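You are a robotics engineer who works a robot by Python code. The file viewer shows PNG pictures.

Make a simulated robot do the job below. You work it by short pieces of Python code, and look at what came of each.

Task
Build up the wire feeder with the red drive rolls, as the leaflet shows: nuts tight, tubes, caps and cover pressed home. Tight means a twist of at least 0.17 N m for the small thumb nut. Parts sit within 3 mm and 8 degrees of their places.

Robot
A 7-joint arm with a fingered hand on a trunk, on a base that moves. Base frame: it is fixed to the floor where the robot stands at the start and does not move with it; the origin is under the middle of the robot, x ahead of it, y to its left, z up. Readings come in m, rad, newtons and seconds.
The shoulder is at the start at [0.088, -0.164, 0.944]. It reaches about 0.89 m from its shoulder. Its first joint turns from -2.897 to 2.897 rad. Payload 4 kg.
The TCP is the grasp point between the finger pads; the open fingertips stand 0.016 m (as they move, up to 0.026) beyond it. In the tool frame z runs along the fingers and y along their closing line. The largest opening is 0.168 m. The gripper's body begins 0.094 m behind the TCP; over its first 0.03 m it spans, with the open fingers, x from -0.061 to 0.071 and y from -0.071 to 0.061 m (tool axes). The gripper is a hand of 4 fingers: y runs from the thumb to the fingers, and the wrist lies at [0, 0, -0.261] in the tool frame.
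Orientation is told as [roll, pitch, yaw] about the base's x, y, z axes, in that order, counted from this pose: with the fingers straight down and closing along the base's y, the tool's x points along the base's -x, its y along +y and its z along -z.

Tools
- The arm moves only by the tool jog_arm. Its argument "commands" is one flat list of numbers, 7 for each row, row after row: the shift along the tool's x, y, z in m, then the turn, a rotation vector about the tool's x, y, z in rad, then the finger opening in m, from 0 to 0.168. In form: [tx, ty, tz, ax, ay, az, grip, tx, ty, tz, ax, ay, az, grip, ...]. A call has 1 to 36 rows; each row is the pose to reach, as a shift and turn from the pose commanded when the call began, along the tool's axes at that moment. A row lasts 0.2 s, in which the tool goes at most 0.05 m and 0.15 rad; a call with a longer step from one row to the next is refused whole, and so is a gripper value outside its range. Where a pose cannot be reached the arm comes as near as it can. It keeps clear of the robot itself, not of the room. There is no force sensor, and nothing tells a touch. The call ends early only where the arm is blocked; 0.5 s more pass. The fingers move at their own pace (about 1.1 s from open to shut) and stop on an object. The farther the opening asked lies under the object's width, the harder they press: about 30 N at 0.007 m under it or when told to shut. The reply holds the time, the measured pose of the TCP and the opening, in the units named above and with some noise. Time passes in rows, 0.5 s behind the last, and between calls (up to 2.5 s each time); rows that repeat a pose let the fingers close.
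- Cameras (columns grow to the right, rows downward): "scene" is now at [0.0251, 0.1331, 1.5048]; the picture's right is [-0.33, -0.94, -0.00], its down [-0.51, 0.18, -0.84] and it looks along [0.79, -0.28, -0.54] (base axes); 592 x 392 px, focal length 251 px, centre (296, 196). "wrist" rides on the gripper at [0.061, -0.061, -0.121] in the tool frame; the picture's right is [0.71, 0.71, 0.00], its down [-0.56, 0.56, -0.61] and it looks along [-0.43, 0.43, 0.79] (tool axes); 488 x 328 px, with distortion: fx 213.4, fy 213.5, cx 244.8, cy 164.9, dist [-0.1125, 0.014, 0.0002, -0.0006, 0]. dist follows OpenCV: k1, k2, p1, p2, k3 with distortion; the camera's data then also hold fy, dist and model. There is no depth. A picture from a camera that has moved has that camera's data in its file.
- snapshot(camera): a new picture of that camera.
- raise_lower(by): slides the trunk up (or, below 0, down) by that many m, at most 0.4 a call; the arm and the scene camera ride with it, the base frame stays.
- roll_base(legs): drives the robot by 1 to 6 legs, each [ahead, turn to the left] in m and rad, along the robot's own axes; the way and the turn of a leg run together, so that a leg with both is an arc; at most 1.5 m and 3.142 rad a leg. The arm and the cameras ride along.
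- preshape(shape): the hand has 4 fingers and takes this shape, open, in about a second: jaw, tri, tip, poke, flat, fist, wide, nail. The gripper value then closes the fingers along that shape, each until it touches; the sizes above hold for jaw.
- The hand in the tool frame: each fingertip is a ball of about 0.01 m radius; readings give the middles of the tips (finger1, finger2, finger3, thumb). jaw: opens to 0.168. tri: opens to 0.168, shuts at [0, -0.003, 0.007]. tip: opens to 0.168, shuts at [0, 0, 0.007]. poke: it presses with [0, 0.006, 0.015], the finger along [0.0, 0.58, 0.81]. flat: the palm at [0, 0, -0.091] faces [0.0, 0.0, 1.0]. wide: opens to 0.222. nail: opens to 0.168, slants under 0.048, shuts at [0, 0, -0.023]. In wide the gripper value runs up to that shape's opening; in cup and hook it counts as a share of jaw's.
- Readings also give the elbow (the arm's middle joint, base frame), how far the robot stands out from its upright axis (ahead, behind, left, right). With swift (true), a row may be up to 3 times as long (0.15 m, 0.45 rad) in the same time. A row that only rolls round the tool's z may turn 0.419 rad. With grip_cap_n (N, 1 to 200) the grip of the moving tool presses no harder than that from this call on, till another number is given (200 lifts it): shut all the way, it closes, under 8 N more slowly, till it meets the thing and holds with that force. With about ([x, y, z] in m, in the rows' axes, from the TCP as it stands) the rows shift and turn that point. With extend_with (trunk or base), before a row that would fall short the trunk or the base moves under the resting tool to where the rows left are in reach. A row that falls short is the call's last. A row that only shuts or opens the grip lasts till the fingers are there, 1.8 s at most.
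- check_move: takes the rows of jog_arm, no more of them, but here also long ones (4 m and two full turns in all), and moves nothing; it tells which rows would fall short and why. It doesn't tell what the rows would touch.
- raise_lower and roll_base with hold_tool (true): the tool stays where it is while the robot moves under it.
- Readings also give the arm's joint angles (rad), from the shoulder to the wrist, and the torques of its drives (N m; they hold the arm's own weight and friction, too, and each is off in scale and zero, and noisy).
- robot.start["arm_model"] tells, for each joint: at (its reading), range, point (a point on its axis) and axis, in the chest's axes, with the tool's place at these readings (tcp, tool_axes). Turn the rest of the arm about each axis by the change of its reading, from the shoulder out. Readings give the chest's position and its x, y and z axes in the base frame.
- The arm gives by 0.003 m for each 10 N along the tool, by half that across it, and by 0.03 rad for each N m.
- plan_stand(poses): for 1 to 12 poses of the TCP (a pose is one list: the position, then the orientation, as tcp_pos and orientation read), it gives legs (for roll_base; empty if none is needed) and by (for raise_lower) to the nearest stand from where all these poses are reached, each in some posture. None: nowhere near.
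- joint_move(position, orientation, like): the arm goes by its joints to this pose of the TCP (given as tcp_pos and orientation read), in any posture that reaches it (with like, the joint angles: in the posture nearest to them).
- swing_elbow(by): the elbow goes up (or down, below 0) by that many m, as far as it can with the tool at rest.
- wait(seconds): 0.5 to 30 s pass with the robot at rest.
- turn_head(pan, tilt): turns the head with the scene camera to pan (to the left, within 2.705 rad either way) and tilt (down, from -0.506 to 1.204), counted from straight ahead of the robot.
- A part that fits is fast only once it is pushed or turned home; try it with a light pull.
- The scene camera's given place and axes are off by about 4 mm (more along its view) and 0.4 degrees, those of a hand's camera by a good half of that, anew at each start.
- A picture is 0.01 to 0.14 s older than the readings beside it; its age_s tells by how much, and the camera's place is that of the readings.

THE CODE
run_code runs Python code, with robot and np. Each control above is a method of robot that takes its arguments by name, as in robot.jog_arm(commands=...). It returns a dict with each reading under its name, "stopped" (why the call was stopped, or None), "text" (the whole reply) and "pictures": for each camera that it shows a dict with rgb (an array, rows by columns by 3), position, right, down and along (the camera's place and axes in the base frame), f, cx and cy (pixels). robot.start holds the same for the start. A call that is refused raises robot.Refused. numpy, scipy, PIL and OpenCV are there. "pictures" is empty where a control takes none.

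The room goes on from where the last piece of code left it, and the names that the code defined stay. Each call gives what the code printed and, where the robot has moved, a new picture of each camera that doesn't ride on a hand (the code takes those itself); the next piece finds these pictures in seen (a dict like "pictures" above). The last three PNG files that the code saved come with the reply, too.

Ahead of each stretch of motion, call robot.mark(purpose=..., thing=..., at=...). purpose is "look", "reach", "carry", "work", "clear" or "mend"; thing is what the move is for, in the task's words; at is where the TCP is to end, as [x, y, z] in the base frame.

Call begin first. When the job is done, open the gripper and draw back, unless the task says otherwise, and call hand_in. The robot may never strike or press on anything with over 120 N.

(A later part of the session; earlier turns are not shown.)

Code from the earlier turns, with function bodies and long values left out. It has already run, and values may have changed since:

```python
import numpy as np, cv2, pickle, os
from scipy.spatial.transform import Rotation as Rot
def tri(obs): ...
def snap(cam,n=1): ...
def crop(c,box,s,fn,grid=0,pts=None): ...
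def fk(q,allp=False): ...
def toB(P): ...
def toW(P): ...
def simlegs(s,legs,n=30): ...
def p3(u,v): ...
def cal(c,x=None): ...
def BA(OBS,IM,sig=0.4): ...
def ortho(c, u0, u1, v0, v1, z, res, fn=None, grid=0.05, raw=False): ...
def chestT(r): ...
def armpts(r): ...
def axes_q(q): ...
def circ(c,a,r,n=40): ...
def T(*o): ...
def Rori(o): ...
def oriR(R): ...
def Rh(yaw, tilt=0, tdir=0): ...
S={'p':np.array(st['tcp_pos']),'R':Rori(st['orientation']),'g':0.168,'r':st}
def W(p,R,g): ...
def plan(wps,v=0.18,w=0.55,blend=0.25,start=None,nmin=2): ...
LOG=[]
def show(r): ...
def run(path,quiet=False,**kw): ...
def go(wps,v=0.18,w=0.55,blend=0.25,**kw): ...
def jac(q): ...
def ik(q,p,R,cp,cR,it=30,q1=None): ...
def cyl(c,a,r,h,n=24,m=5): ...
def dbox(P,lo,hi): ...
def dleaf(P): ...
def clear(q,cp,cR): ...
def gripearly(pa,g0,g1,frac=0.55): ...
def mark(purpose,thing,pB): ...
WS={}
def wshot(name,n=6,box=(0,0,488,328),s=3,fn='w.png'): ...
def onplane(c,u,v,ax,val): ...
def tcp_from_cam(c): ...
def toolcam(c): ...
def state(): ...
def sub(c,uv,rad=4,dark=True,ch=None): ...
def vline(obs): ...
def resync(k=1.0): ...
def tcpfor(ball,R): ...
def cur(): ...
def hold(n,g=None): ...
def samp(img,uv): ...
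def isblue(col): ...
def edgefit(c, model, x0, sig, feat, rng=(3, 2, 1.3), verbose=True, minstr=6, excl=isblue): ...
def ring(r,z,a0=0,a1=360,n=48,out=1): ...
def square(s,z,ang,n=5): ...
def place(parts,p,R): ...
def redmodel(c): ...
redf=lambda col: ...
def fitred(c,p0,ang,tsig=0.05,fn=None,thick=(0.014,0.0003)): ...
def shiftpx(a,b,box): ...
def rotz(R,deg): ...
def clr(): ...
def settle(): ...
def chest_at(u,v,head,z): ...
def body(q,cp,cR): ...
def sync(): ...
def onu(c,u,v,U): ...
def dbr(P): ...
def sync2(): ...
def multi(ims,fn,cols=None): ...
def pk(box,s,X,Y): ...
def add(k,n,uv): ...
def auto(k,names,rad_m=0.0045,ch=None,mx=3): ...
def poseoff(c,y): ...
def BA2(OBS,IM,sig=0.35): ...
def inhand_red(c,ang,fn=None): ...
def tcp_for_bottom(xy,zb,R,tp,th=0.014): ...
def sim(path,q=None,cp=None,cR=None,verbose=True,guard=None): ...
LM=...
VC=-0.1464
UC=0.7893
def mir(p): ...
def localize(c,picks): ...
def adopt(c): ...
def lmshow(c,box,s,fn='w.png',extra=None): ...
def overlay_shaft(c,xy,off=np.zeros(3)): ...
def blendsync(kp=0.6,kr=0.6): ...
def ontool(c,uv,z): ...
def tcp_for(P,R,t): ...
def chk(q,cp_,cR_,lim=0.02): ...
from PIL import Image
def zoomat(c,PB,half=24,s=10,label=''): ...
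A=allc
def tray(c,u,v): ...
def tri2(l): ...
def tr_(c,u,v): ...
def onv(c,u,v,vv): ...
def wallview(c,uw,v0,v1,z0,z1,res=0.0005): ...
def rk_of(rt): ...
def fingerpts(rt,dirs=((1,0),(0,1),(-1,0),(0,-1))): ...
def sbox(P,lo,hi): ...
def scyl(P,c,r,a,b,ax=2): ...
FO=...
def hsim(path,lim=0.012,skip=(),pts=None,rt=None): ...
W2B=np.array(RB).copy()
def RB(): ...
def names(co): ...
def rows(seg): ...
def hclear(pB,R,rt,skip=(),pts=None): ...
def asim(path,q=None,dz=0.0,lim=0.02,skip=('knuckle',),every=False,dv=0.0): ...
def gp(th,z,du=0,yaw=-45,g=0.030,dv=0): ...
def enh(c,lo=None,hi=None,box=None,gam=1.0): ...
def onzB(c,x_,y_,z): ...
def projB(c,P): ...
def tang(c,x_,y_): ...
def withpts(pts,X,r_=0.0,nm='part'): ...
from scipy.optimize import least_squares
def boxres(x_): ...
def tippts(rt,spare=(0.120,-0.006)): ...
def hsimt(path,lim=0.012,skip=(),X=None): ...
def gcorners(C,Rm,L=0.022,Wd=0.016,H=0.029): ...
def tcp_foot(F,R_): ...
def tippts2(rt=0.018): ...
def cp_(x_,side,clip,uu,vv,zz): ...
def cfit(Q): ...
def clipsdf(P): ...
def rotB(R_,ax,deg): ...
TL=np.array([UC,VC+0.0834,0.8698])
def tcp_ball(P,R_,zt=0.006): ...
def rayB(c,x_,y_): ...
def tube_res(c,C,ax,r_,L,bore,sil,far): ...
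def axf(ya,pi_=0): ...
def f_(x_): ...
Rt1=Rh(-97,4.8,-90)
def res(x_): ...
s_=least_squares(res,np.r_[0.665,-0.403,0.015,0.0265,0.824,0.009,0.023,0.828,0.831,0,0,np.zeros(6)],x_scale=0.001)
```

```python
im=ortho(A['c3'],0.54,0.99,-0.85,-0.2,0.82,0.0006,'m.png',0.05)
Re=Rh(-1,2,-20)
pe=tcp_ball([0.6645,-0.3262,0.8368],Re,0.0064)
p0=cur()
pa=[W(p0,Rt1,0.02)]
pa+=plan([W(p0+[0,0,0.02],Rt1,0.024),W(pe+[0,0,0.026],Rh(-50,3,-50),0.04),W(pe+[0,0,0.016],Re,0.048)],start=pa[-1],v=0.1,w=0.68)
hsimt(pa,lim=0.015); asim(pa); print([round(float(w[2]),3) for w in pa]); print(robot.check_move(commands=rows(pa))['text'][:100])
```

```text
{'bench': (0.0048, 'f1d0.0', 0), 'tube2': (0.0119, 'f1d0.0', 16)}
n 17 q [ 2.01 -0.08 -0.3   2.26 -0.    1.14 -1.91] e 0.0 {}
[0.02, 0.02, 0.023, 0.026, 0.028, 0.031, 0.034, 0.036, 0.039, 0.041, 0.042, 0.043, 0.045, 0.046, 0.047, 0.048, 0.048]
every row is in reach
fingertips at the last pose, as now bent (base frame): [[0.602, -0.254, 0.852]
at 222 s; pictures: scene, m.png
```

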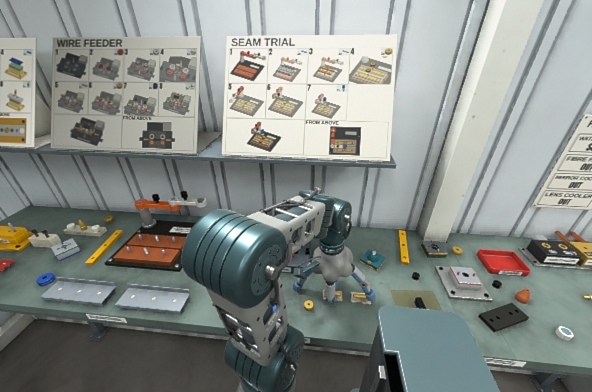

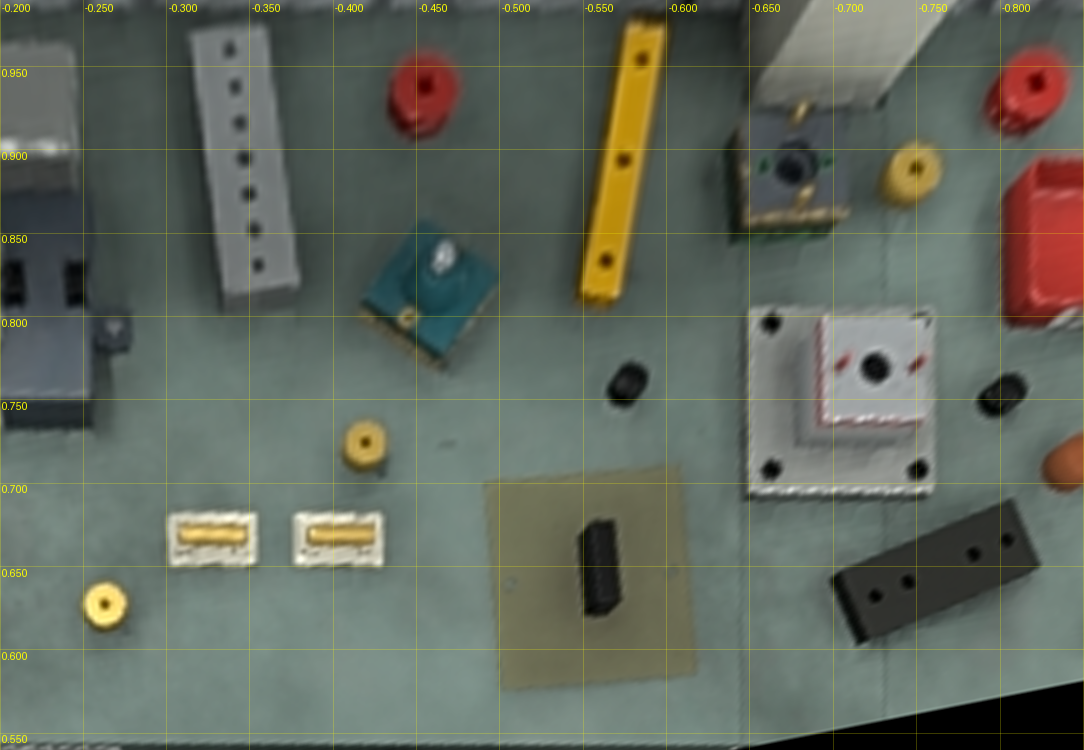

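```python
mark('mend','brass tube',pe)
pa=[(p_,R_,(0.02 if i<3 else 0.048)) for i,(p_,R_,g_) in enumerate(pa)]
run(pa[:1])
run(pa[1:]+[pa[-1]])
state()
c=wshot('ua',n=8,box=(170,60,320,200),s=9)
```

```text
t 222.5 tcpB [ 0.665  -0.3256  0.8414] err [ 0.4972 -1.2985  0.2   ] rot [-4.9072 -0.1623 -1.0394] w 0.0217 stop None
  q [1.698, 0.29, -0.243, 2.286, 0.162, 1.056, -0.445] tau [-0.33, 0.04, -3.47, -7.86, 0.15, 0.01, -0.01] chest z 0.9359
  tips [[0.1238, -0.0005, -0.0117], [-0.0002, 0.0194, 0.0063], [-0.121, 0.0004, -0.0111], [-0.0004, -0.0204, 0.0066]]
t 226.1 tcpB [ 0.6646 -0.3267  0.8597] err [ 0.2749 -0.53    0.5039] rot [-4.6468 -0.9083 -3.3895] w 0.0489 stop None
  q [2.005, -0.084, -0.298, 2.262, 0.007, 1.14, -1.911] tau [0.4, 0.25, -3.27, -8.84, 0.17, 0.06, -0.02] chest z 0.9356
  tips [[0.1239, -0.0002, -0.013], [0.0002, 0.0337, 0.0075], [-0.1248, -0.0007, -0.0129], [0.0003, -0.0345, 0.0054]]
settled [ 0.6645 -0.3263  0.859 ] err mm [ 0.2268 -0.1475 -0.2032] rot mrad [-3.612  -3.3201 -3.61  ]
at 226 s; pictures: scene, w.png
```

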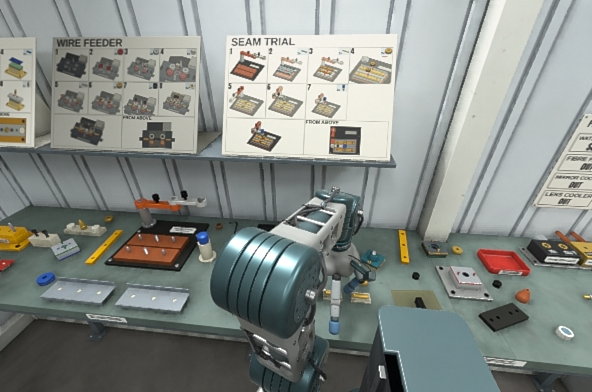

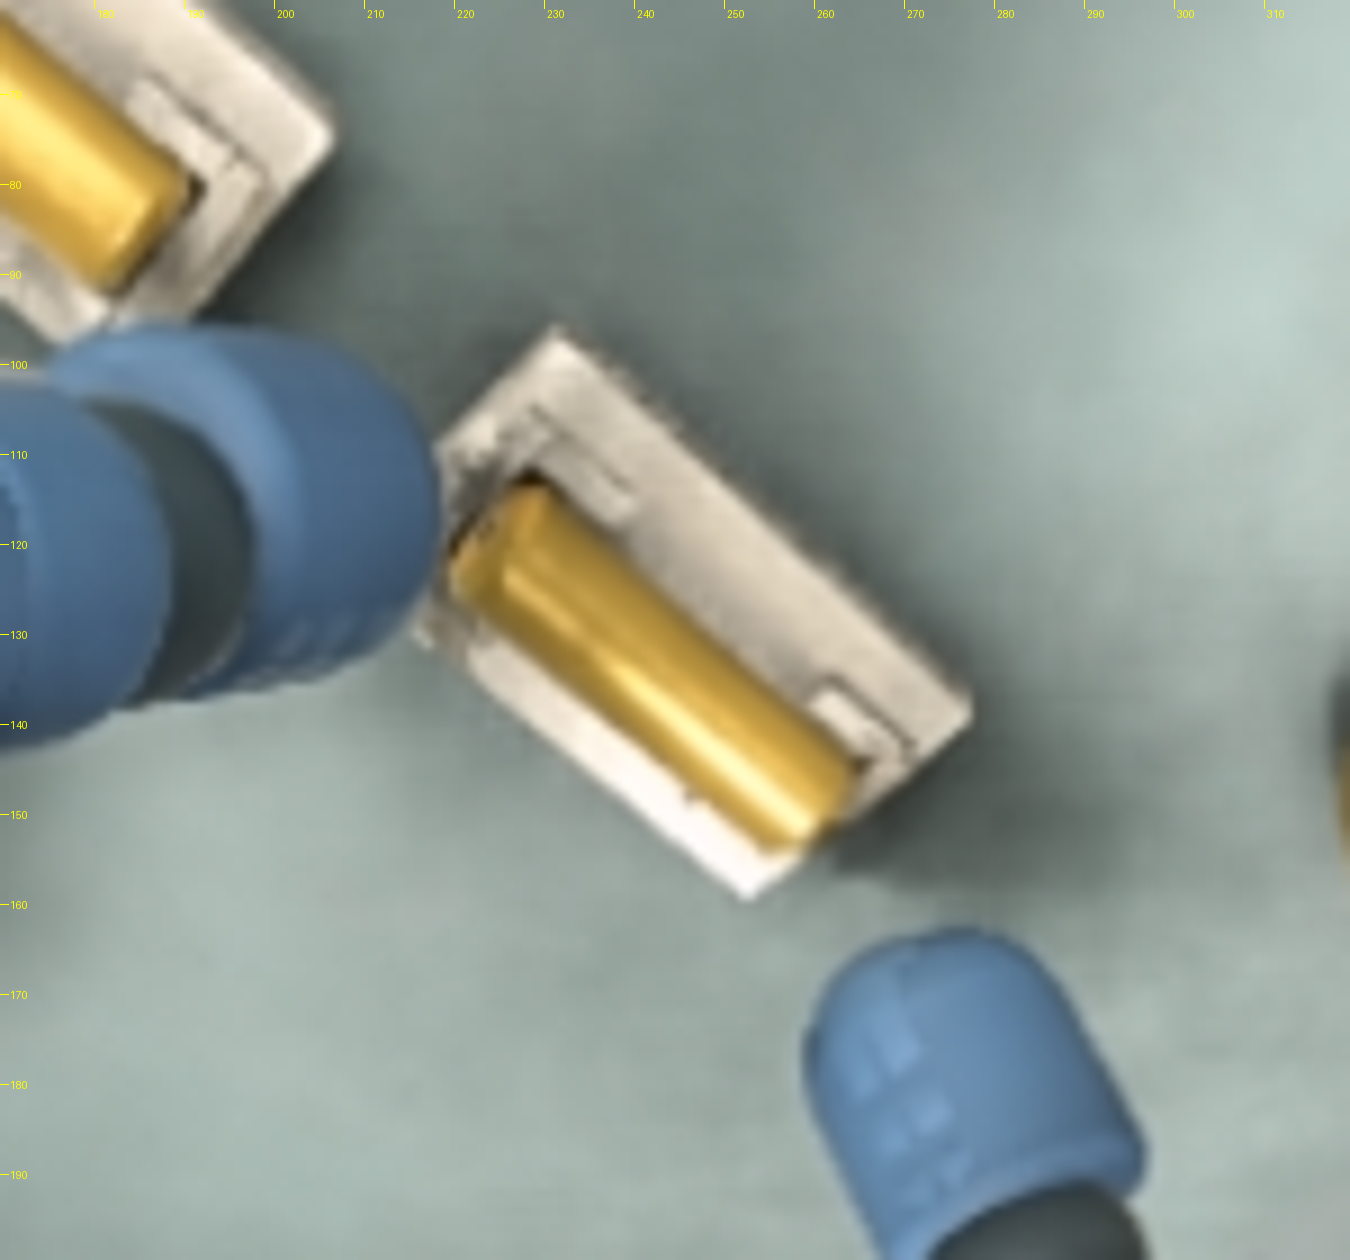

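```python
c=WS['ua']
def f_(x_):
    return tube_res(c,np.r_[x_[:2],0.8306],axf(x_[2]+np.pi),0.0056,0.04,(223.7,116.8),[(232,115.3),(246,129),(261,142),(221.5,126),(238,139.7),(252,152)],[(259,153.3),(263,149.5)])
s_=least_squares(f_,[0.664,-0.3265,0],x_scale=[.001,.001,.02]); print(s_.x,np.degrees(s_.x[2]),s_.fun.round(1))
Q=[onzB(c,*p_,0.8253)[:2] for p_ in [(231.3,96.5),(278,139),(252.5,160)]]; print('cradle',Q,(Q[0]+Q[2])/2)
print('cradle2',onzB(c,207,74.5,0.8253),onzB(c,177,98,0.8253))
pt,Rt=tcp_from_cam(c); pt=toB(pt)
mid=pt+W2B@Rt@np.array([0,-0.0003,0.0067]); yv=(W2B@Rt)[:,1]; print('ball mid',mid,'pinch yaw',np.degrees(np.arctan2(-yv[0],yv[1])),'slope',yv[2],cur())
TF=s_.x
```

```text
[ 0.6656 -0.3257 -0.0316] -1.8113533053710842 [-0.   0.8 -0.1 -0.6  0.1  0.4 -0.1 -0.1  0.1  0.5]
cradle [array([ 0.6503, -0.3516]), array([ 0.6501, -0.2993]), array([ 0.681 , -0.2985])] [ 0.6657 -0.3251]
cradle2 [ 0.6503 -0.3748  0.8253] [ 0.6799 -0.3806  0.8253]
ball mid [ 0.6648 -0.3267  0.8523] pinch yaw -1.219978143658045 slope -0.014908349293814568 [ 0.6643 -0.3261  0.8592]
at 226 s; pictures: none, as the robot has not moved
```

```python
Re=Rh(-1.5,2,5)
p1=cur()+[0.0008,0.001,0]; p1[2]=0.8433
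run([W(p1+[0,0,0.010],Re,0.048),W(p1+[0,0,0.004],Re,0.048),W(p1,Re,0.048),W(p1,Re,0.048),W(p1,Re,0.0),W(p1,Re,0.0)],grip_cap_n=8)
c=wshot('ub',n=6,box=(170,60,320,200),s=9)
pt,Rt=tcp_from_cam(c); pt=toB(pt); print(pt,cur())
for tp in c['r']['fingertips']: print(pt+W2B@Rt@np.array(tp))
```

```text
t 228.2 tcpB [ 0.6644 -0.326   0.8425] err [-0.6503 -0.9101 -0.8   ] rot [-1.9078  1.732   0.6824] w 0.0388 stop None
  q [2.011, -0.073, -0.269, 2.295, -0.03, 1.084, -1.895] tau [0.22, 0.2, -2.97, -8.31, 0.03, 0.0, -0.01] chest z 0.9356
  tips [[0.1182, -0.0005, -0.0078], [0.0003, 0.0267, 0.0063], [-0.1177, -0.0005, -0.0079], [0.0001, -0.0287, 0.0063]]
[ 0.6649 -0.3256  0.8429] [ 0.6651 -0.3251  0.8433]
[ 0.5465 -0.3234  0.8469]
[ 0.6654 -0.2988  0.8367]
[ 0.7823 -0.3287  0.8547]
[ 0.6644 -0.3542  0.8365]
at 228 s; pictures: scene, w.png
```

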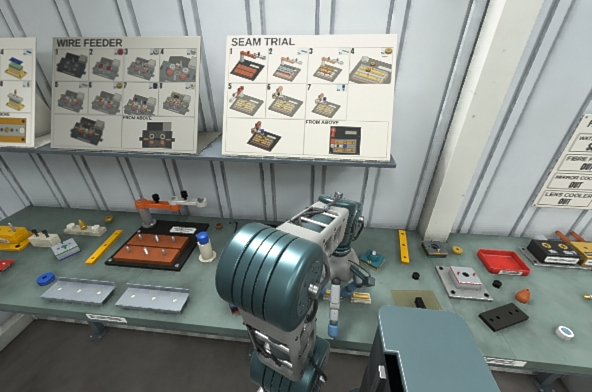

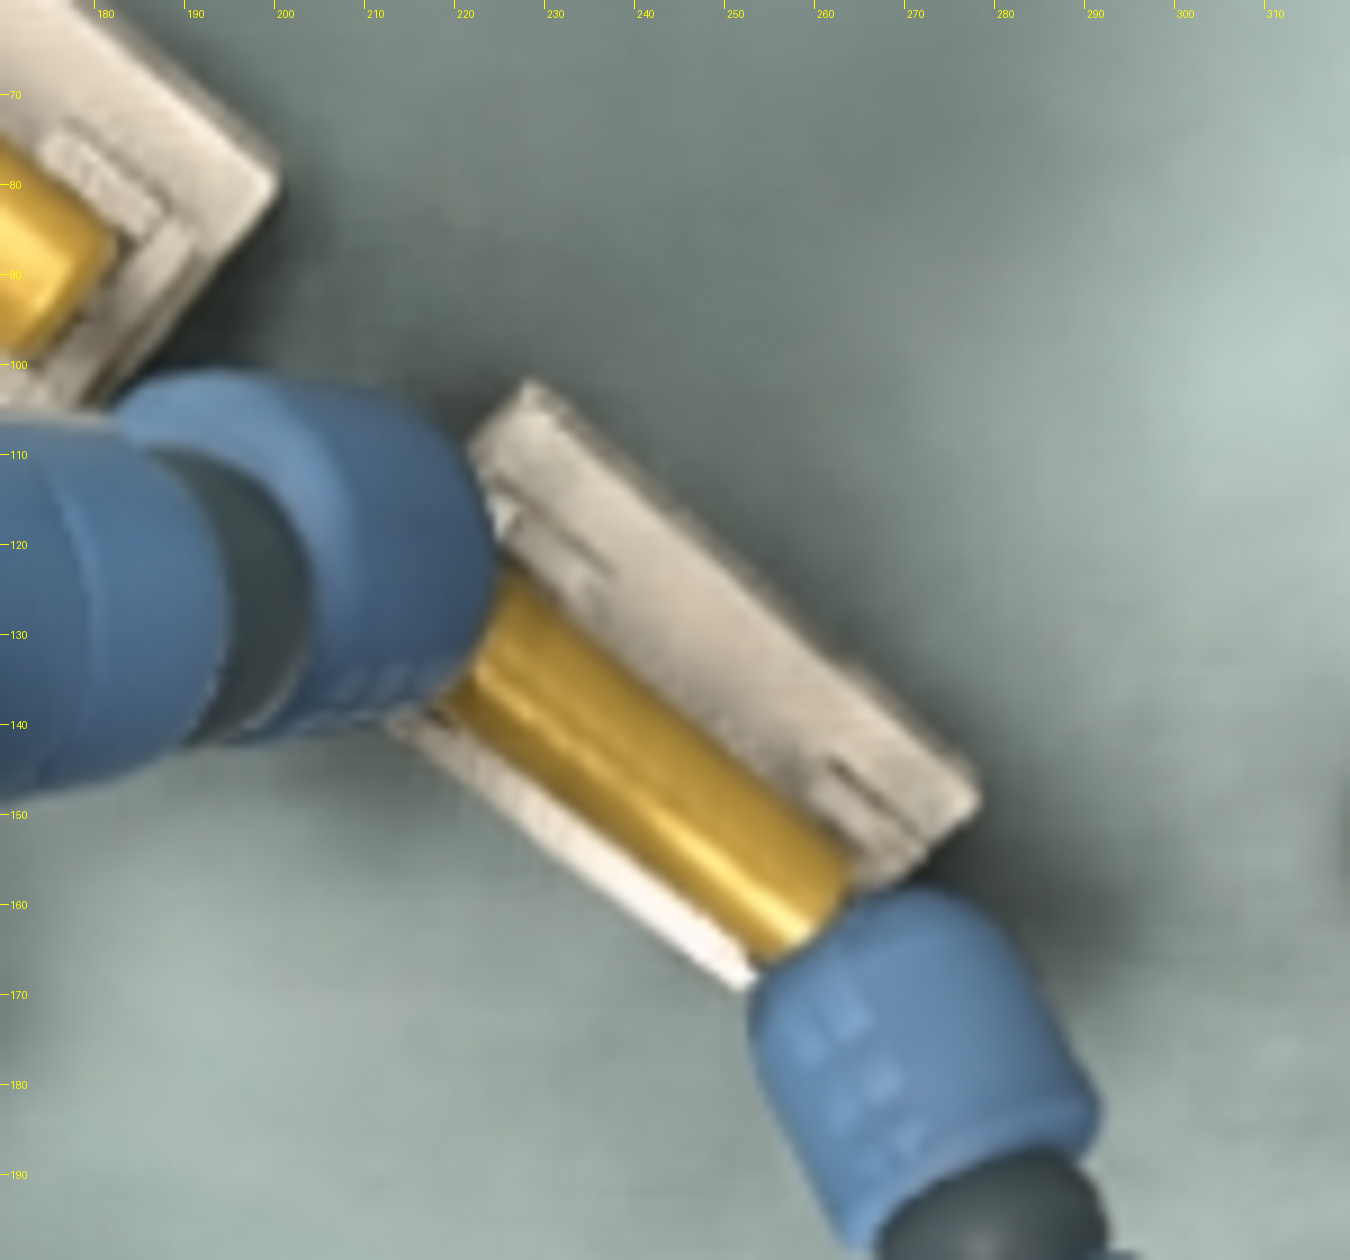

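```python
mark('carry','brass tube',TL+[0,0,0.02])
p1=cur()
run([W(p1+[0,0,z],Re,0.0) for z in (0.0,0.001,0.003,0.008,0.016)])
c=wshot('uc',n=6,box=(170,60,320,200),s=9)
```

```text
t 229.7 tcpB [ 0.6649 -0.3249  0.8608] err [-0.2059  0.2443  1.5   ] rot [-1.9078  1.732   0.6824] w 0.0379 stop None
  q [2.011, -0.07, -0.288, 2.253, -0.031, 1.147, -1.894] tau [-0.21, -0.01, -3.05, -8.85, -0.05, -0.08, -0.04] chest z 0.9356
  tips [[0.1028, 0.0003, 0.0029], [0.0003, 0.0267, 0.0063], [-0.1007, -0.0003, 0.0034], [-0.0002, -0.0266, 0.0057]]
at 230 s; pictures: scene, w.png
```

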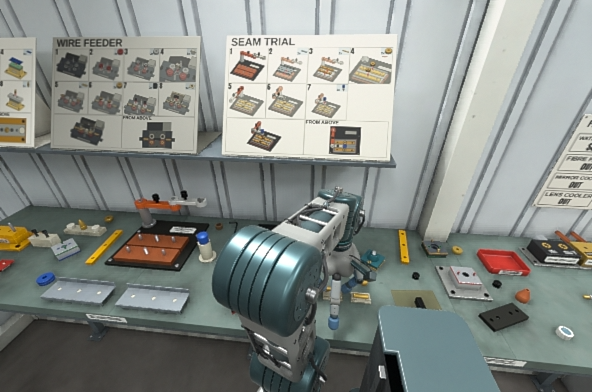

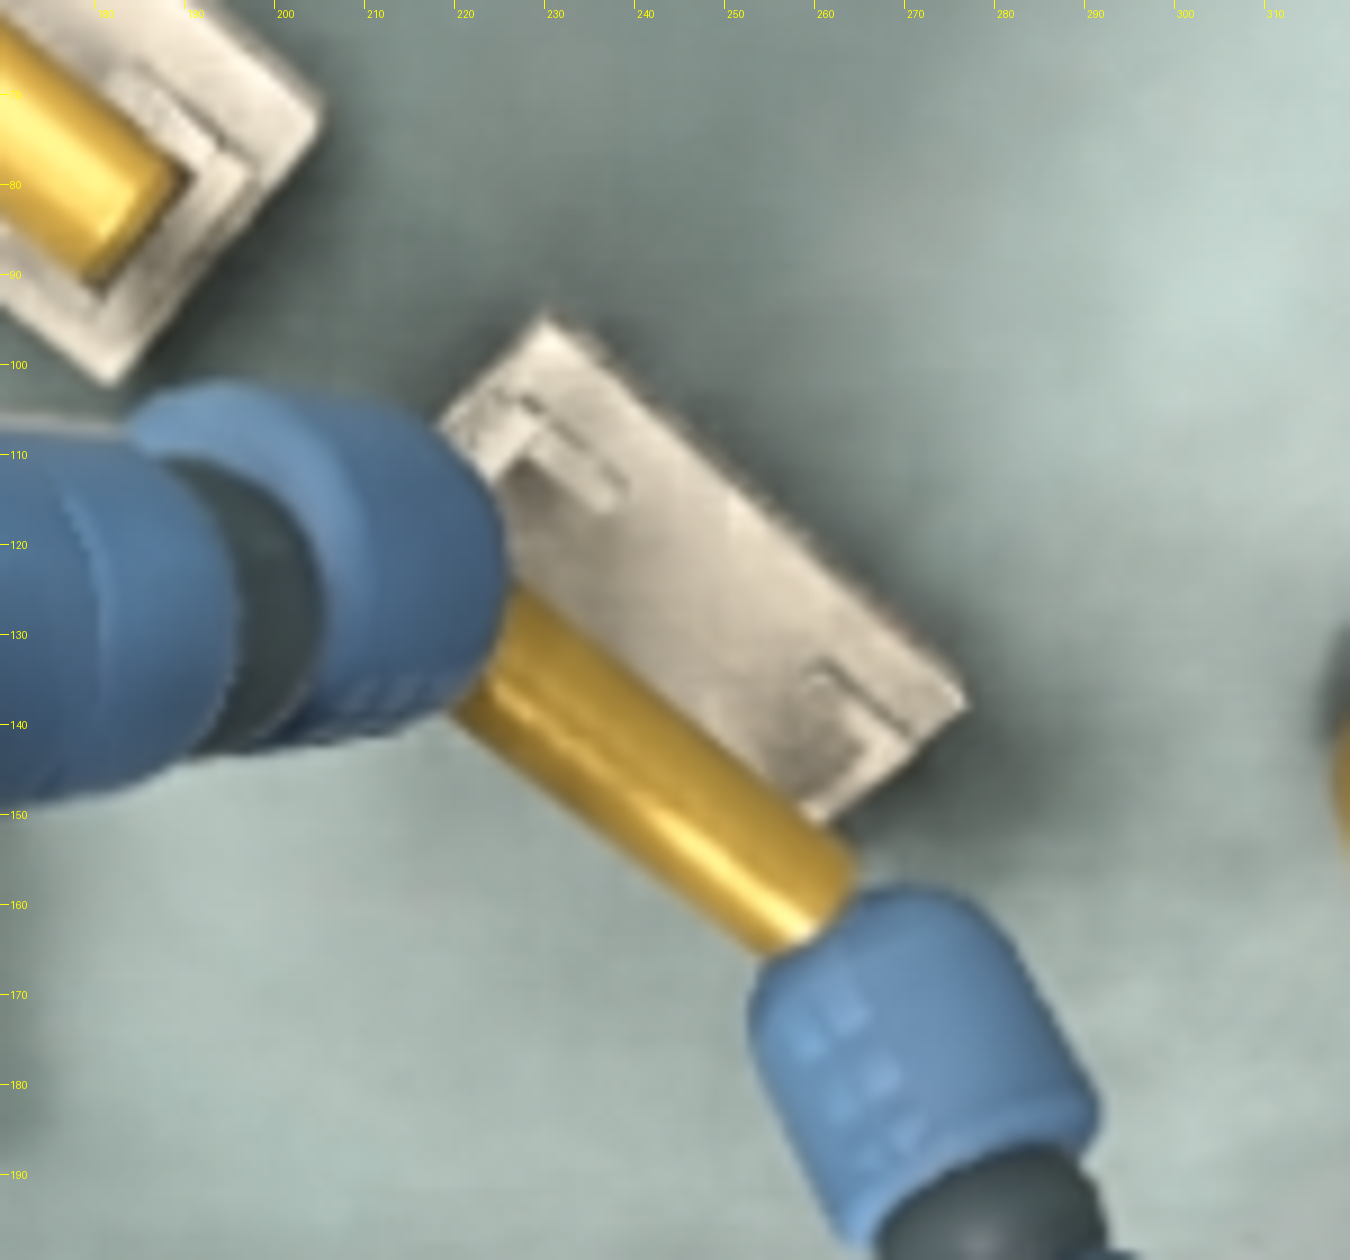

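```python
multi([(crop(WS[k],(212,115,272,172),14,'a.png',5),Image.open('a.png').copy())[1] for k in ['ub','uc']],'m.png',2)
```

```text
at 230 s; pictures: a.png, m.png
```

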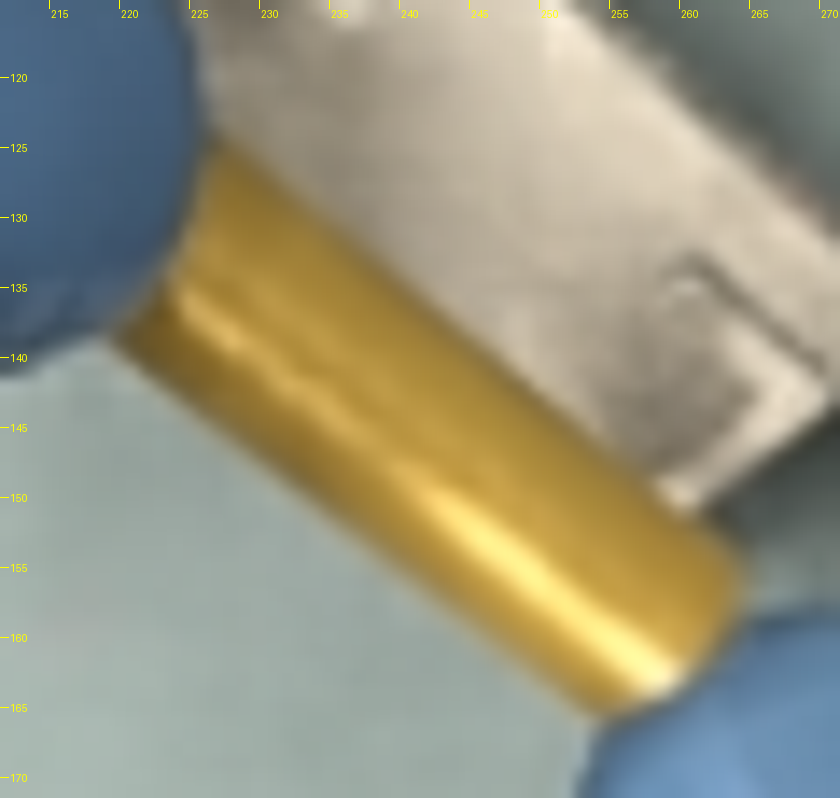

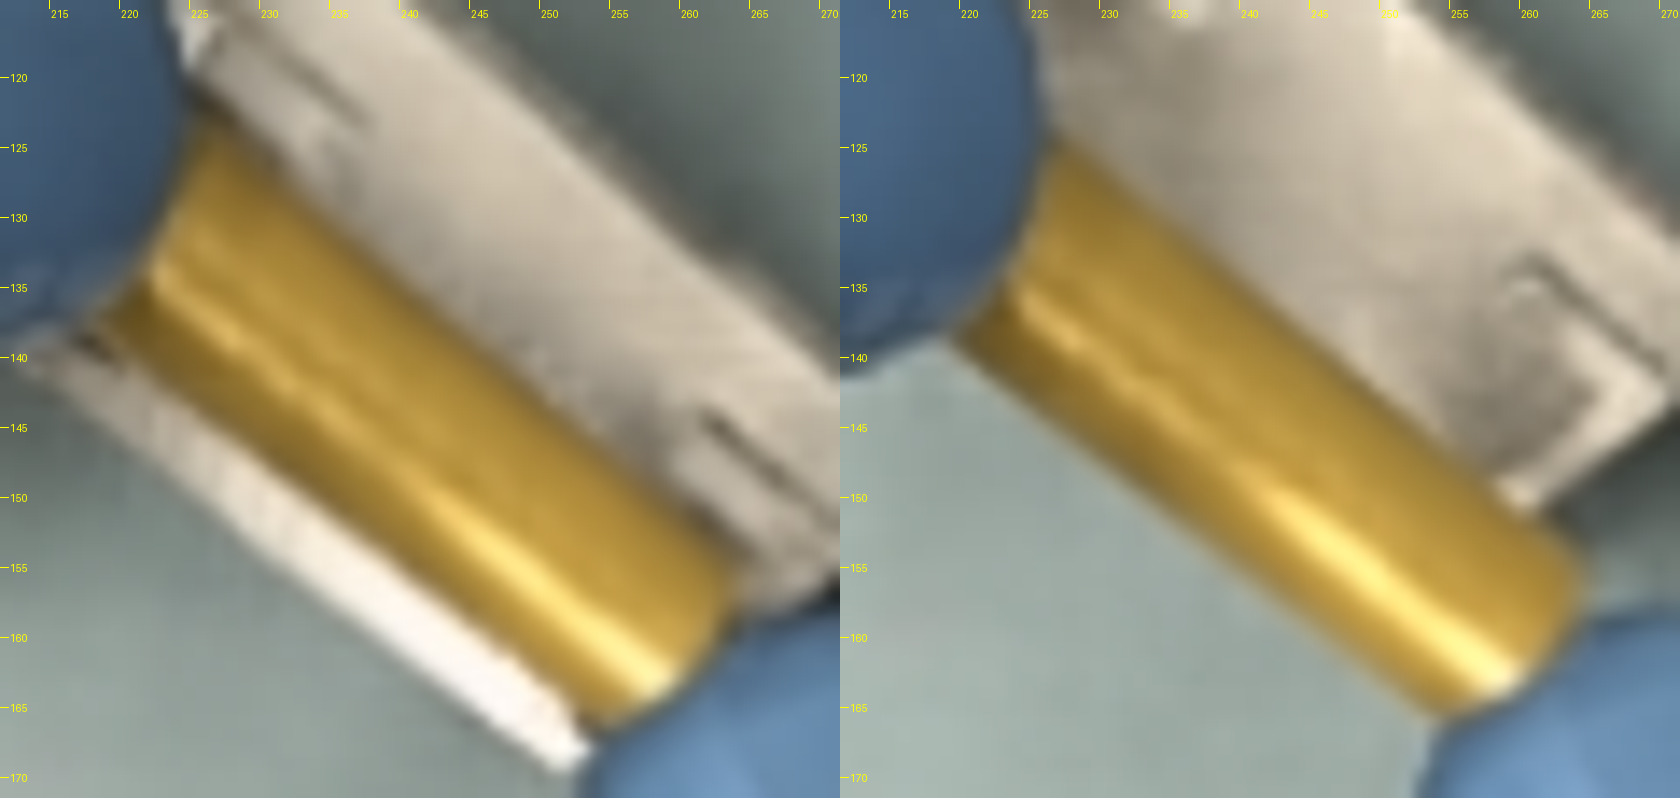

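```python
def fit_tube(c,z,sil,far,x0):
    f_=lambda x_:tube_res(c,np.r_[x_[:2],z],axf(x_[2]+np.pi),0.0056,0.04,None,sil,far)
    s_=least_squares(f_,x0,x_scale=[.001,.001,.02]); print(s_.x,np.degrees(s_.x[2]),s_.fun.round(1)); return s_.x
c=WS['ub']; xb=fit_tube(c,0.8306,[(229,125.5),(245,139.3),(261,152.5),(221,140.3),(236,152.5),(251,164.3)],[(263.8,158),(262,162),(258,165)],[0.665,-0.326,0])
print('cradle in ub',[onzB(c,*p_,0.8253)[:2] for p_ in [(228.3,102),(279,148.5),(252,170)]])
pt,Rt=tcp_from_cam(c); pt=toB(pt); RtB=W2B@Rt; tb_t=(np.r_[xb[:2],0.8306]-pt)@RtB; print('in tool',tb_t)
c=WS['uc']; pt,Rt=tcp_from_cam(c); pt=toB(pt); RtB=W2B@Rt
zc=(pt+RtB@tb_t)[2]-0.0004
SILU=[(229,125.7),(245,138.8),(262,152.3),(221,140.3),(236,152.4),(251,164.3)]; FARU=[(264.7,157.5),(262,162),(258,165)]
xc=fit_tube(c,zc,SILU,FARU,[0.665,-0.326,0])
tb_t=(np.r_[xc[:2],zc]-pt)@RtB; ax_t=axf(xc[2])@RtB; print('in tool',tb_t,ax_t)
def tube_pts(): 
    e1=np.cross(ax_t,[0,0,1.]);e1/=np.linalg.norm(e1);e2=np.cross(e1,ax_t)
    return np.array([tb_t+ax_t*a+0.0055*(e1*np.cos(t)+e2*np.sin(t)) for a in(-.02,-.01,0,.01,.02) for t in np.linspace(0,2*np.pi,8,endpoint=False)])
def align_R(R_):
    a=W2B@R_@ax_t; v_=np.cross(a,[0,1.,0]); return Rot.from_rotvec(toW(v_)).as_matrix()@R_
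RL=align_R(Rh(0,10.5,0))
TL=np.array([UC,VC+0.0834,0.8695]); TR=np.array([UC,VC-0.0834,0.8695])
ph=TL+[0,0,0.0115]-W2B@RL@tb_t; print(ph)
wps=[W(np.array([0.675,-0.30,0.905]),Rh(-1,6,0),0),W(np.array([0.705,-0.17,0.935]),Rh(0,11,0),0),W(np.array([0.765,-0.075,0.928]),Rh(0,12,0),0),W(ph+[-0.001,0,0.014],RL,0),W(ph,RL,0)]
pa=plan(wps,v=0.15)
hp=withpts(tippts(0.027,(0.099,0.005)),tube_pts())
hsim(pa,pts=hp,lim=0.015,skip=('tube2',)); asim(pa);
```

```text
[ 0.6666 -0.3254 -0.0136] -0.777883105088141 [0.4 0.2 0.5 0.3 0.6 0.5 0.2 0.3 0.4]
cradle in ub [array([ 0.6492, -0.3527]), array([ 0.6502, -0.2995]), array([ 0.6806, -0.2987])]
in tool [-0.0012  0.0002  0.0124]
[ 0.6668 -0.3248 -0.0007] -0.04235532142466726 [0.4 0.4 0.8 0.3 0.7 1.  0.5 0.  0.5]
in tool [-0.0013  0.0005  0.0128] [0.0247 0.9997 0.0021]
[ 0.7857 -0.0635  0.8933]
{'postF': (0.0047, 'part', 9), 'rFL': (0.0016, 'f1d0.0', 14), 'rRL': (0.0039, 'f1d0.0', 14), 'clips': (0.0062, 'part', 14)}
n 15 q [ 1.42 -0.15 -0.07  1.94  0.11  1.09 -1.35] e 0.0 {'shelf/j6': (0.012, 14), 'leaf/j6': (0.0116, 14)}
at 230 s; pictures: none, as the robot has not moved
```

```python
import inspect
names=['cur','W','Rh','rotz','rotB','plan','run','rows','asim','hsim','hsimt','hclear','fingerpts','tippts','withpts','tcp_ball','state','show','sync','sync2','roll','mark','wshot','snap','crop','enh','zoomat','ortho','multi','onzB','projB','rayB','T','cfit','lmshow','localize','tcp_from_cam','toolcam','ontool','tube_res','fit_tube','axf','tube_pts','align_R','sbox','scyl']
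print(S.keys()); print(cur())
print(FO.keys() if hasattr(FO,'keys') else len(FO))
print(LM)
```

```text
cur ()
W (p, R, g)
Rh (yaw, tilt=0, tdir=0)
rotz (R, deg)
rotB (R_, ax, deg)
run (path, quiet=False, **kw)
rows (seg)
asim (path, q=None, dz=0.0, lim=0.02, skip=('knuckle',), every=False, dv=0.0)
hsim (path, lim=0.012, skip=(), pts=None, rt=None)
hsimt (path, lim=0.012, skip=(), X=None)
hclear (pB, R, rt, skip=(), pts=None)
fingerpts (rt, dirs=((1, 0), (0, 1), (-1, 0), (0, -1)))
tippts (rt, spare=(0.124, -0.013))
withpts (pts, X, r_=0.0, nm='part')
tcp_ball (P, R_, zt=0.006)
state ()
show (r)
sync ()
sync2 ()
roll (legs)
mark (purpose, thing, pB)
wshot (name, n=6, box=(0, 0, 488, 328), s=3, fn='w.png')
snap (cam, n=1)
crop (c, box, s, fn, grid=0, pts=None)
enh (c, lo=None, hi=None, box=None, gam=1.0)
zoomat (c, PB, half=24, s=10, label='')
ortho (c, u0, u1, v0, v1, z, res, fn=None, grid=0.05, raw=False)
multi (ims, fn, cols=None)
onzB (c, x_, y_, z)
projB (c, P)
rayB (c, x_, y_)
T (*o)
cfit (Q)
lmshow (c, box, s, fn='w.png', extra=None)
localize (c, picks)
tcp_from_cam (c)
toolcam (c)
ontool (c, uv, z)
tube_res (c, C, ax, r_, L, bore, sil, far)
fit_tube (c, z, sil, far, x0)
axf (ya, pi_=0)
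tube_pts ()
align_R (R_)
sbox (P, lo, hi)
scyl (P, c, r, a, b, ax=2)
dict_keys(['p', 'R', 'g', 'r'])
[ 0.6651 -0.3251  0.8593]
dict_keys(['motor', 'gearbox', 'deck', 'wall', 'bench', 'postF', 'postR', 'rFL', 'rFR', 'rRL', 'rRR', 'torch', 'cube', 'guide', 'clips', 'nutA', 'nutB', 'blue', 'tube2', 'teal', 'bar'])
{'labLo': array([ 0.7293, -0.0911,  0.8292]), 'labHi': array([ 0.7296, -0.0911,  0.8486]), 'studL': array([ 0.7694, -0.1062,  0.8839]), 'postF': array([ 0.7407, -0.1464,  0.9107]), 'pinL': array([ 0.81  , -0.1066,  0.8843]), 'pinR': array([ 0.809 , -0.1869,  0.8849]), 'postR': array([ 0.8377, -0.1466,  0.9093]), 'shR': array([ 0.8382, -0.1466,  0.8992]), 'skFR': array([ 0.778 , -0.1604,  0.8638]), 'skFL': array([ 0.778 , -0.1321,  0.8641]), 'screwL': array([ 0.7914, -0.0238,  0.826 ]), 'screwR': array([ 0.7886, -0.2684,  0.8293]), 'ci1': array([ 0.7813, -0.0865,  0.8549]), 'ci2': array([ 0.7808, -0.0747,  0.8561]), 'co1': array([ 0.7799, -0.0529,  0.8577]), 'co2': array([ 0.7803, -0.0404,  0.8571]), 'labLoR': array([ 0.7293, -0.2017,  0.8292]), 'labHiR': array([ 0.7296, -0.2017,  0.8486]), 'studR': array([ 0.7694, -0.1866,  0.8839]), 'ci1R': array([ 0.7813, -0.2063,  0.8549]), 'ci2R': array([ 0.7808, -0.2181,  0.8561]), 'co1R': array([ 0.7799, -0.2399,  0.8577]), 'co2R': array([ 0.7803, -0.2524,  0.8571]), 'skRL': array([ 0.8006, -0.1322,  0.864 ]), 'skRR': array([ 0.8006, -0.1606,  0.864 ]), 'shF': array([ 0.7407, -0.1464,  0.899 ])}
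at 230 s; pictures: none, as the robot has not moved
```

```python
c=snap('scene',4)
crop(c,(0,0,592,392),2,'s.png')
wshot('t1_hold')
print(list(WS.keys()))
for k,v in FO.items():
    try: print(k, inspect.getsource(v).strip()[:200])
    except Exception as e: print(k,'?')
```

```text
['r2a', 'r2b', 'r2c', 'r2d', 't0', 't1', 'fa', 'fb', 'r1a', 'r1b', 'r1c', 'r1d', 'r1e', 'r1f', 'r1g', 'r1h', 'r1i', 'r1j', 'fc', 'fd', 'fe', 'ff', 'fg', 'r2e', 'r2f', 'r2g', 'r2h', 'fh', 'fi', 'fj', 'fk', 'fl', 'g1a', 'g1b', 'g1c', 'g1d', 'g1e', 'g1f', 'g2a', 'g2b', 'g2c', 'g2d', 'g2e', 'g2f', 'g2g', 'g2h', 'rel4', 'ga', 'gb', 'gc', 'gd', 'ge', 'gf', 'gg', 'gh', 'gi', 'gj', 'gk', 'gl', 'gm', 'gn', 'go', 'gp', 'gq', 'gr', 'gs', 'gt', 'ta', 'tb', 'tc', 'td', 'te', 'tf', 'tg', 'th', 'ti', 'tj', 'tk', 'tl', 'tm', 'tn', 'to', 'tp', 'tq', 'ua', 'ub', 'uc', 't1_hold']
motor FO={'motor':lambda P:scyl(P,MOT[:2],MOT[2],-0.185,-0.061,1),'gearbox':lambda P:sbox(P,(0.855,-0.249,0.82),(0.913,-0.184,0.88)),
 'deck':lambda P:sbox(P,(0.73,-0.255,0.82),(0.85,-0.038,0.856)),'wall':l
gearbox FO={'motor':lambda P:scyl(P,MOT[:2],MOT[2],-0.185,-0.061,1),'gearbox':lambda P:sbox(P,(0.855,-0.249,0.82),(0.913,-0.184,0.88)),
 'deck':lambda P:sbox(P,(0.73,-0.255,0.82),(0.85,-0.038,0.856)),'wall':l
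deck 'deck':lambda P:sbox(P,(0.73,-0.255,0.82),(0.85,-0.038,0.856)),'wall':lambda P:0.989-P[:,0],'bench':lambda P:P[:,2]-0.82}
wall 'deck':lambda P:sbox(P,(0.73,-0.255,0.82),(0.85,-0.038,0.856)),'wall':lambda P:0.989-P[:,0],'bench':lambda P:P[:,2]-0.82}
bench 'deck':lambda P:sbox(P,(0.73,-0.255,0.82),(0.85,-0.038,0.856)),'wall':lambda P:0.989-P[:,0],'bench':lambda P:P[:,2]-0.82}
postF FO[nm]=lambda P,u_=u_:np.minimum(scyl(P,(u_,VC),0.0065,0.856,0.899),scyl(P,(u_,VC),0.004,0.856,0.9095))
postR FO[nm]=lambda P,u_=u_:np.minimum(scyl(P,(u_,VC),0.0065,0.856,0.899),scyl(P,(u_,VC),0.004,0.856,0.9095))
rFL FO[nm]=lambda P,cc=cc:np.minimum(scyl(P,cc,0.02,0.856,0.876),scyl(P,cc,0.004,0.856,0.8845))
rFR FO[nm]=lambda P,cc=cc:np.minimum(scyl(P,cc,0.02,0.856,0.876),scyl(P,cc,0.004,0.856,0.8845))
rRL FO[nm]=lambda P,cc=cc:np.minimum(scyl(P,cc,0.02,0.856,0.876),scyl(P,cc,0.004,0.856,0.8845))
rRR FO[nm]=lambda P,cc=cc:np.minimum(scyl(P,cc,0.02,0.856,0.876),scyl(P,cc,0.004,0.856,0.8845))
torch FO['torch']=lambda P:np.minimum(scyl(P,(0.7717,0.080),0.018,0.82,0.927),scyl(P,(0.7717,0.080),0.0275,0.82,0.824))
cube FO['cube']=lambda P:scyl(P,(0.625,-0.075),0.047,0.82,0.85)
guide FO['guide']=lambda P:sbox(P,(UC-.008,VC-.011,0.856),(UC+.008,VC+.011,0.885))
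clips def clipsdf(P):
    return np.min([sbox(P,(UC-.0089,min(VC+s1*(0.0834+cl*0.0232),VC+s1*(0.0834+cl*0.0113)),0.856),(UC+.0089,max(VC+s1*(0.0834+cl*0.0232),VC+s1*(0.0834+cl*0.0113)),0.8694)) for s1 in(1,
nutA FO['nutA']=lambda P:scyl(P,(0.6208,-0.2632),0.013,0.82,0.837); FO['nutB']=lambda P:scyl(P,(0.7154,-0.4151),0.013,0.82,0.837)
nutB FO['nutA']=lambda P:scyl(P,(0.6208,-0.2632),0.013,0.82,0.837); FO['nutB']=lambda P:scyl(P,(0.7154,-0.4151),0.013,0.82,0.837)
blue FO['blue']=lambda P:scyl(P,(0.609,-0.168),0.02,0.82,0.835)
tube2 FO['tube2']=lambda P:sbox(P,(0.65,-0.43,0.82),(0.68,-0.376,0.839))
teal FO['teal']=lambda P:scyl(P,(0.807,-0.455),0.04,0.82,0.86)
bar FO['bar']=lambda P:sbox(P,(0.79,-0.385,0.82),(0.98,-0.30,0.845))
at 230 s; pictures: s.png, w.png
```

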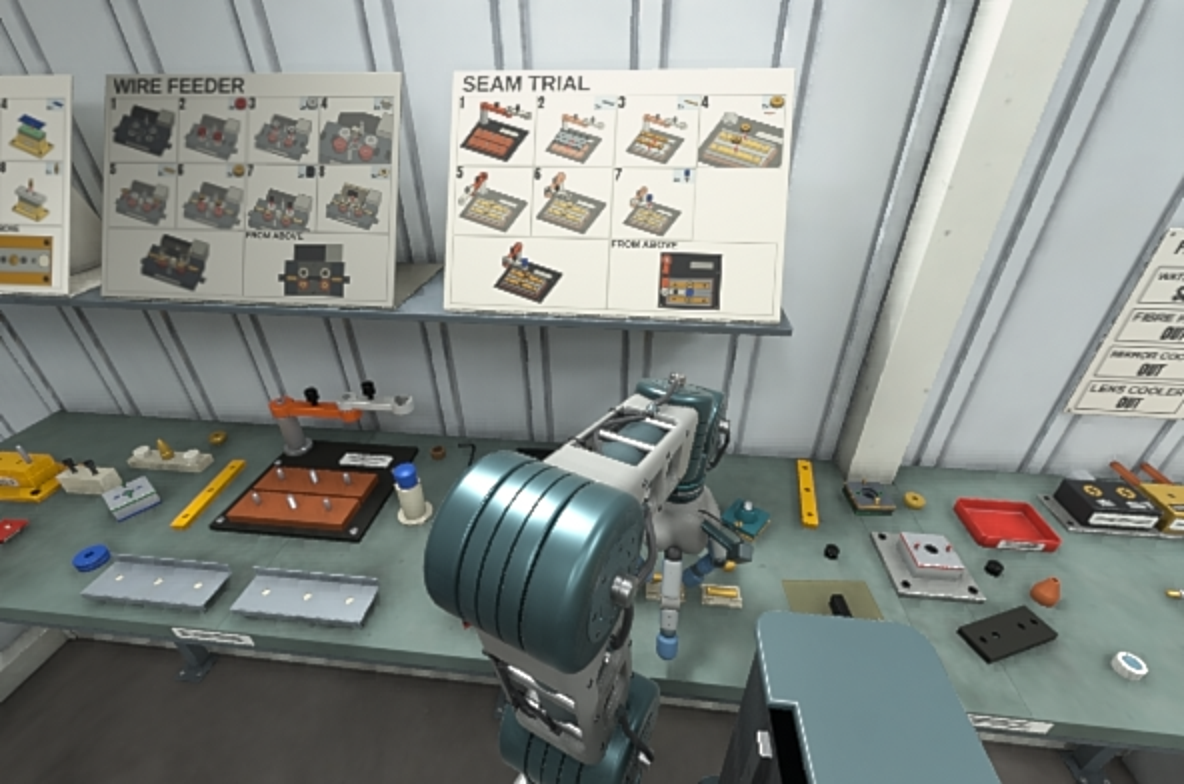

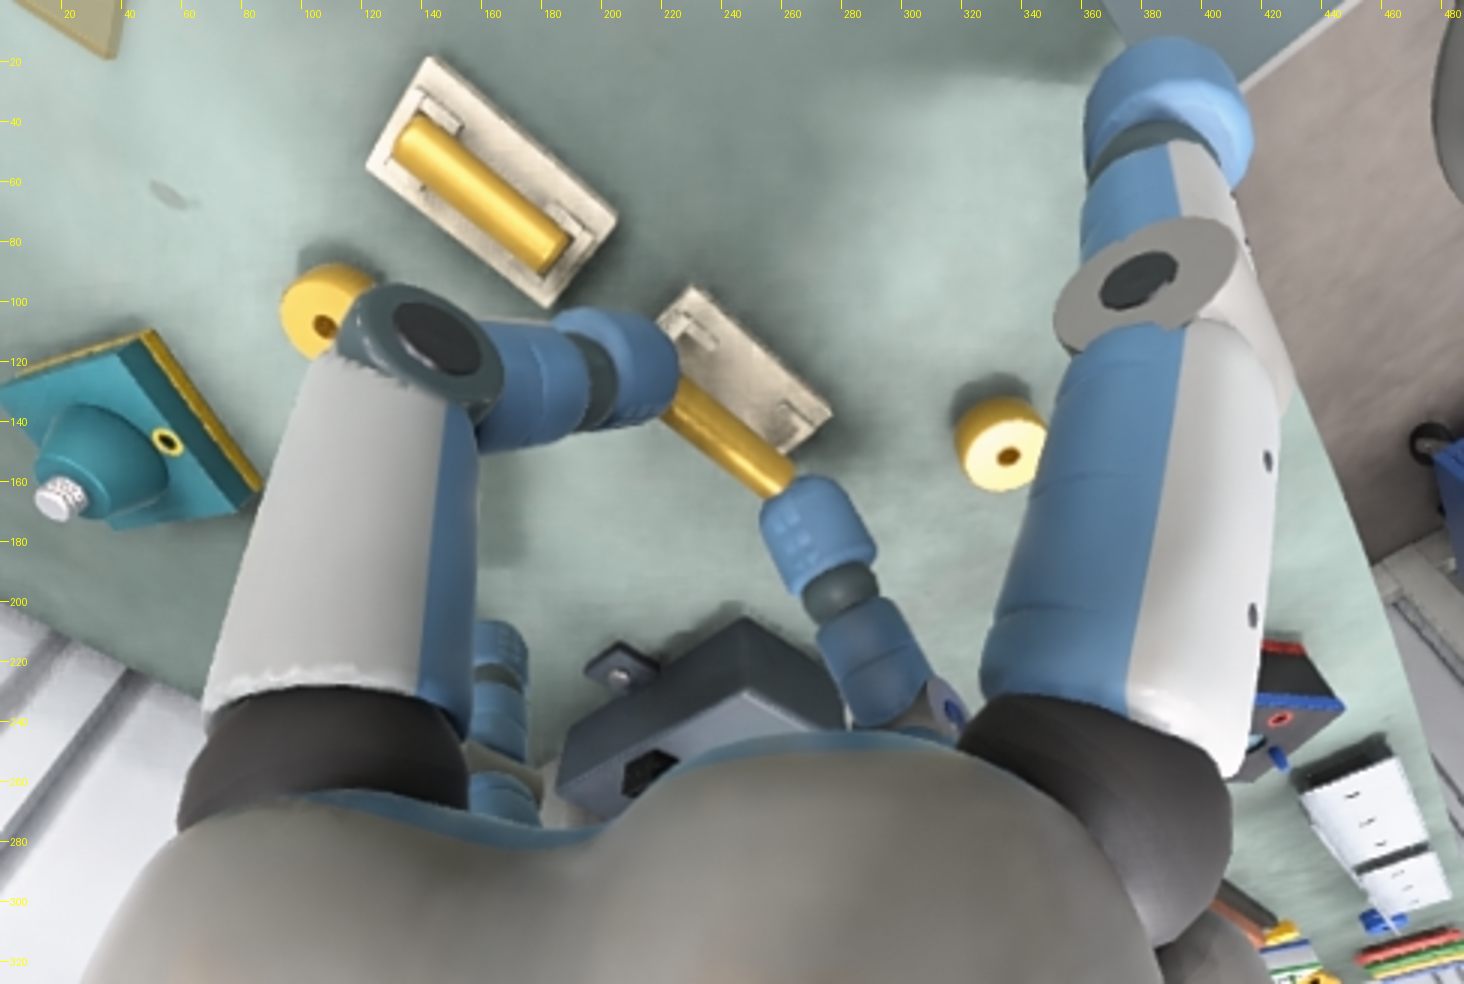

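```python
g0=0.0
pa=plan([W((0.675,-0.30,0.905),Re,0),W((0.700,-0.17,0.942),Rh(0,6,0),0),W((0.765,-0.068,0.934),RL,0),W(ph,RL,0)],v=0.16,blend=0.25)
class _G:pass
def hsimg(path,w_,X=None,lim=0.015,skip=()):
    hsimt([(p_,R_,w_) for p_,R_,g_ in path],lim,skip,X)
g_keep=S['g'];S['g']=0.039
hsimg(pa,0.039,tube_pts());S['g']=g_keep
asim(pa)
for p_,R_,g_ in pa: print(toB(p_))
```

```text
{'postF': (0.0119, 'f1d0.0', 9), 'rFL': (0.0012, 'f1d0.0', 13), 'rRL': (0.0032, 'f1d0.0', 13), 'clips': (0.0062, 'part', 13)}
n 14 q [ 1.43 -0.17 -0.07  1.94  0.12  1.09 -1.35] e 0.0 {'shelf/j6': (0.0119, 13), 'leaf/j6': (0.0115, 13)}
[ 0.6656 -0.3238  0.8616]
[ 0.6689 -0.3155  0.8767]
[ 0.6746 -0.298   0.8998]
[ 0.6805 -0.2714  0.913 ]
[ 0.6863 -0.2413  0.9217]
[ 0.6918 -0.2125  0.9299]
[ 0.6984 -0.1825  0.9378]
[ 0.7106 -0.1541  0.9404]
[ 0.7265 -0.1284  0.9387]
[ 0.7437 -0.1015  0.9366]
[ 0.7605 -0.0773  0.9315]
[ 0.7756 -0.0661  0.9128]
[ 0.7842 -0.0639  0.8964]
[ 0.7857 -0.0635  0.8933]
at 230 s; pictures: none, as the robot has not moved
```

```python
ph2=ph+np.array([0,0,0.002])
pa=plan([W((0.675,-0.30,0.905),Re,0),W((0.700,-0.17,0.942),Rh(0,6,0),0),W((0.765,-0.068,0.934),RL,0),W(ph2,RL,0)],v=0.16,blend=0.25)
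mark('carry','brass tube',ph2)
run(pa);state()
wshot('ud')
```

```text
t 232.8 tcpB [ 0.7853 -0.0646  0.896 ] err [-0.4319 -1.1116  0.6566] rot [ 3.3693  4.0848 -4.7706] w 0.0379 stop None
  q [1.431, -0.169, -0.068, 1.93, 0.112, 1.105, -1.342] tau [0.4, 0.08, -5.52, -8.71, 0.02, -0.36, -0.02] chest z 0.9368
  tips [[0.097, -0.0004, 0.005], [0.0003, 0.0267, 0.0063], [-0.0971, 0.0006, 0.005], [-0.0002, -0.0266, 0.0057]]
settled [ 0.7866 -0.0637  0.8939] err mm [ 0.8904 -0.1534 -1.4557] rot mrad [ 3.0587  5.3373 -3.81  ]
at 233 s; pictures: scene, w.png
```

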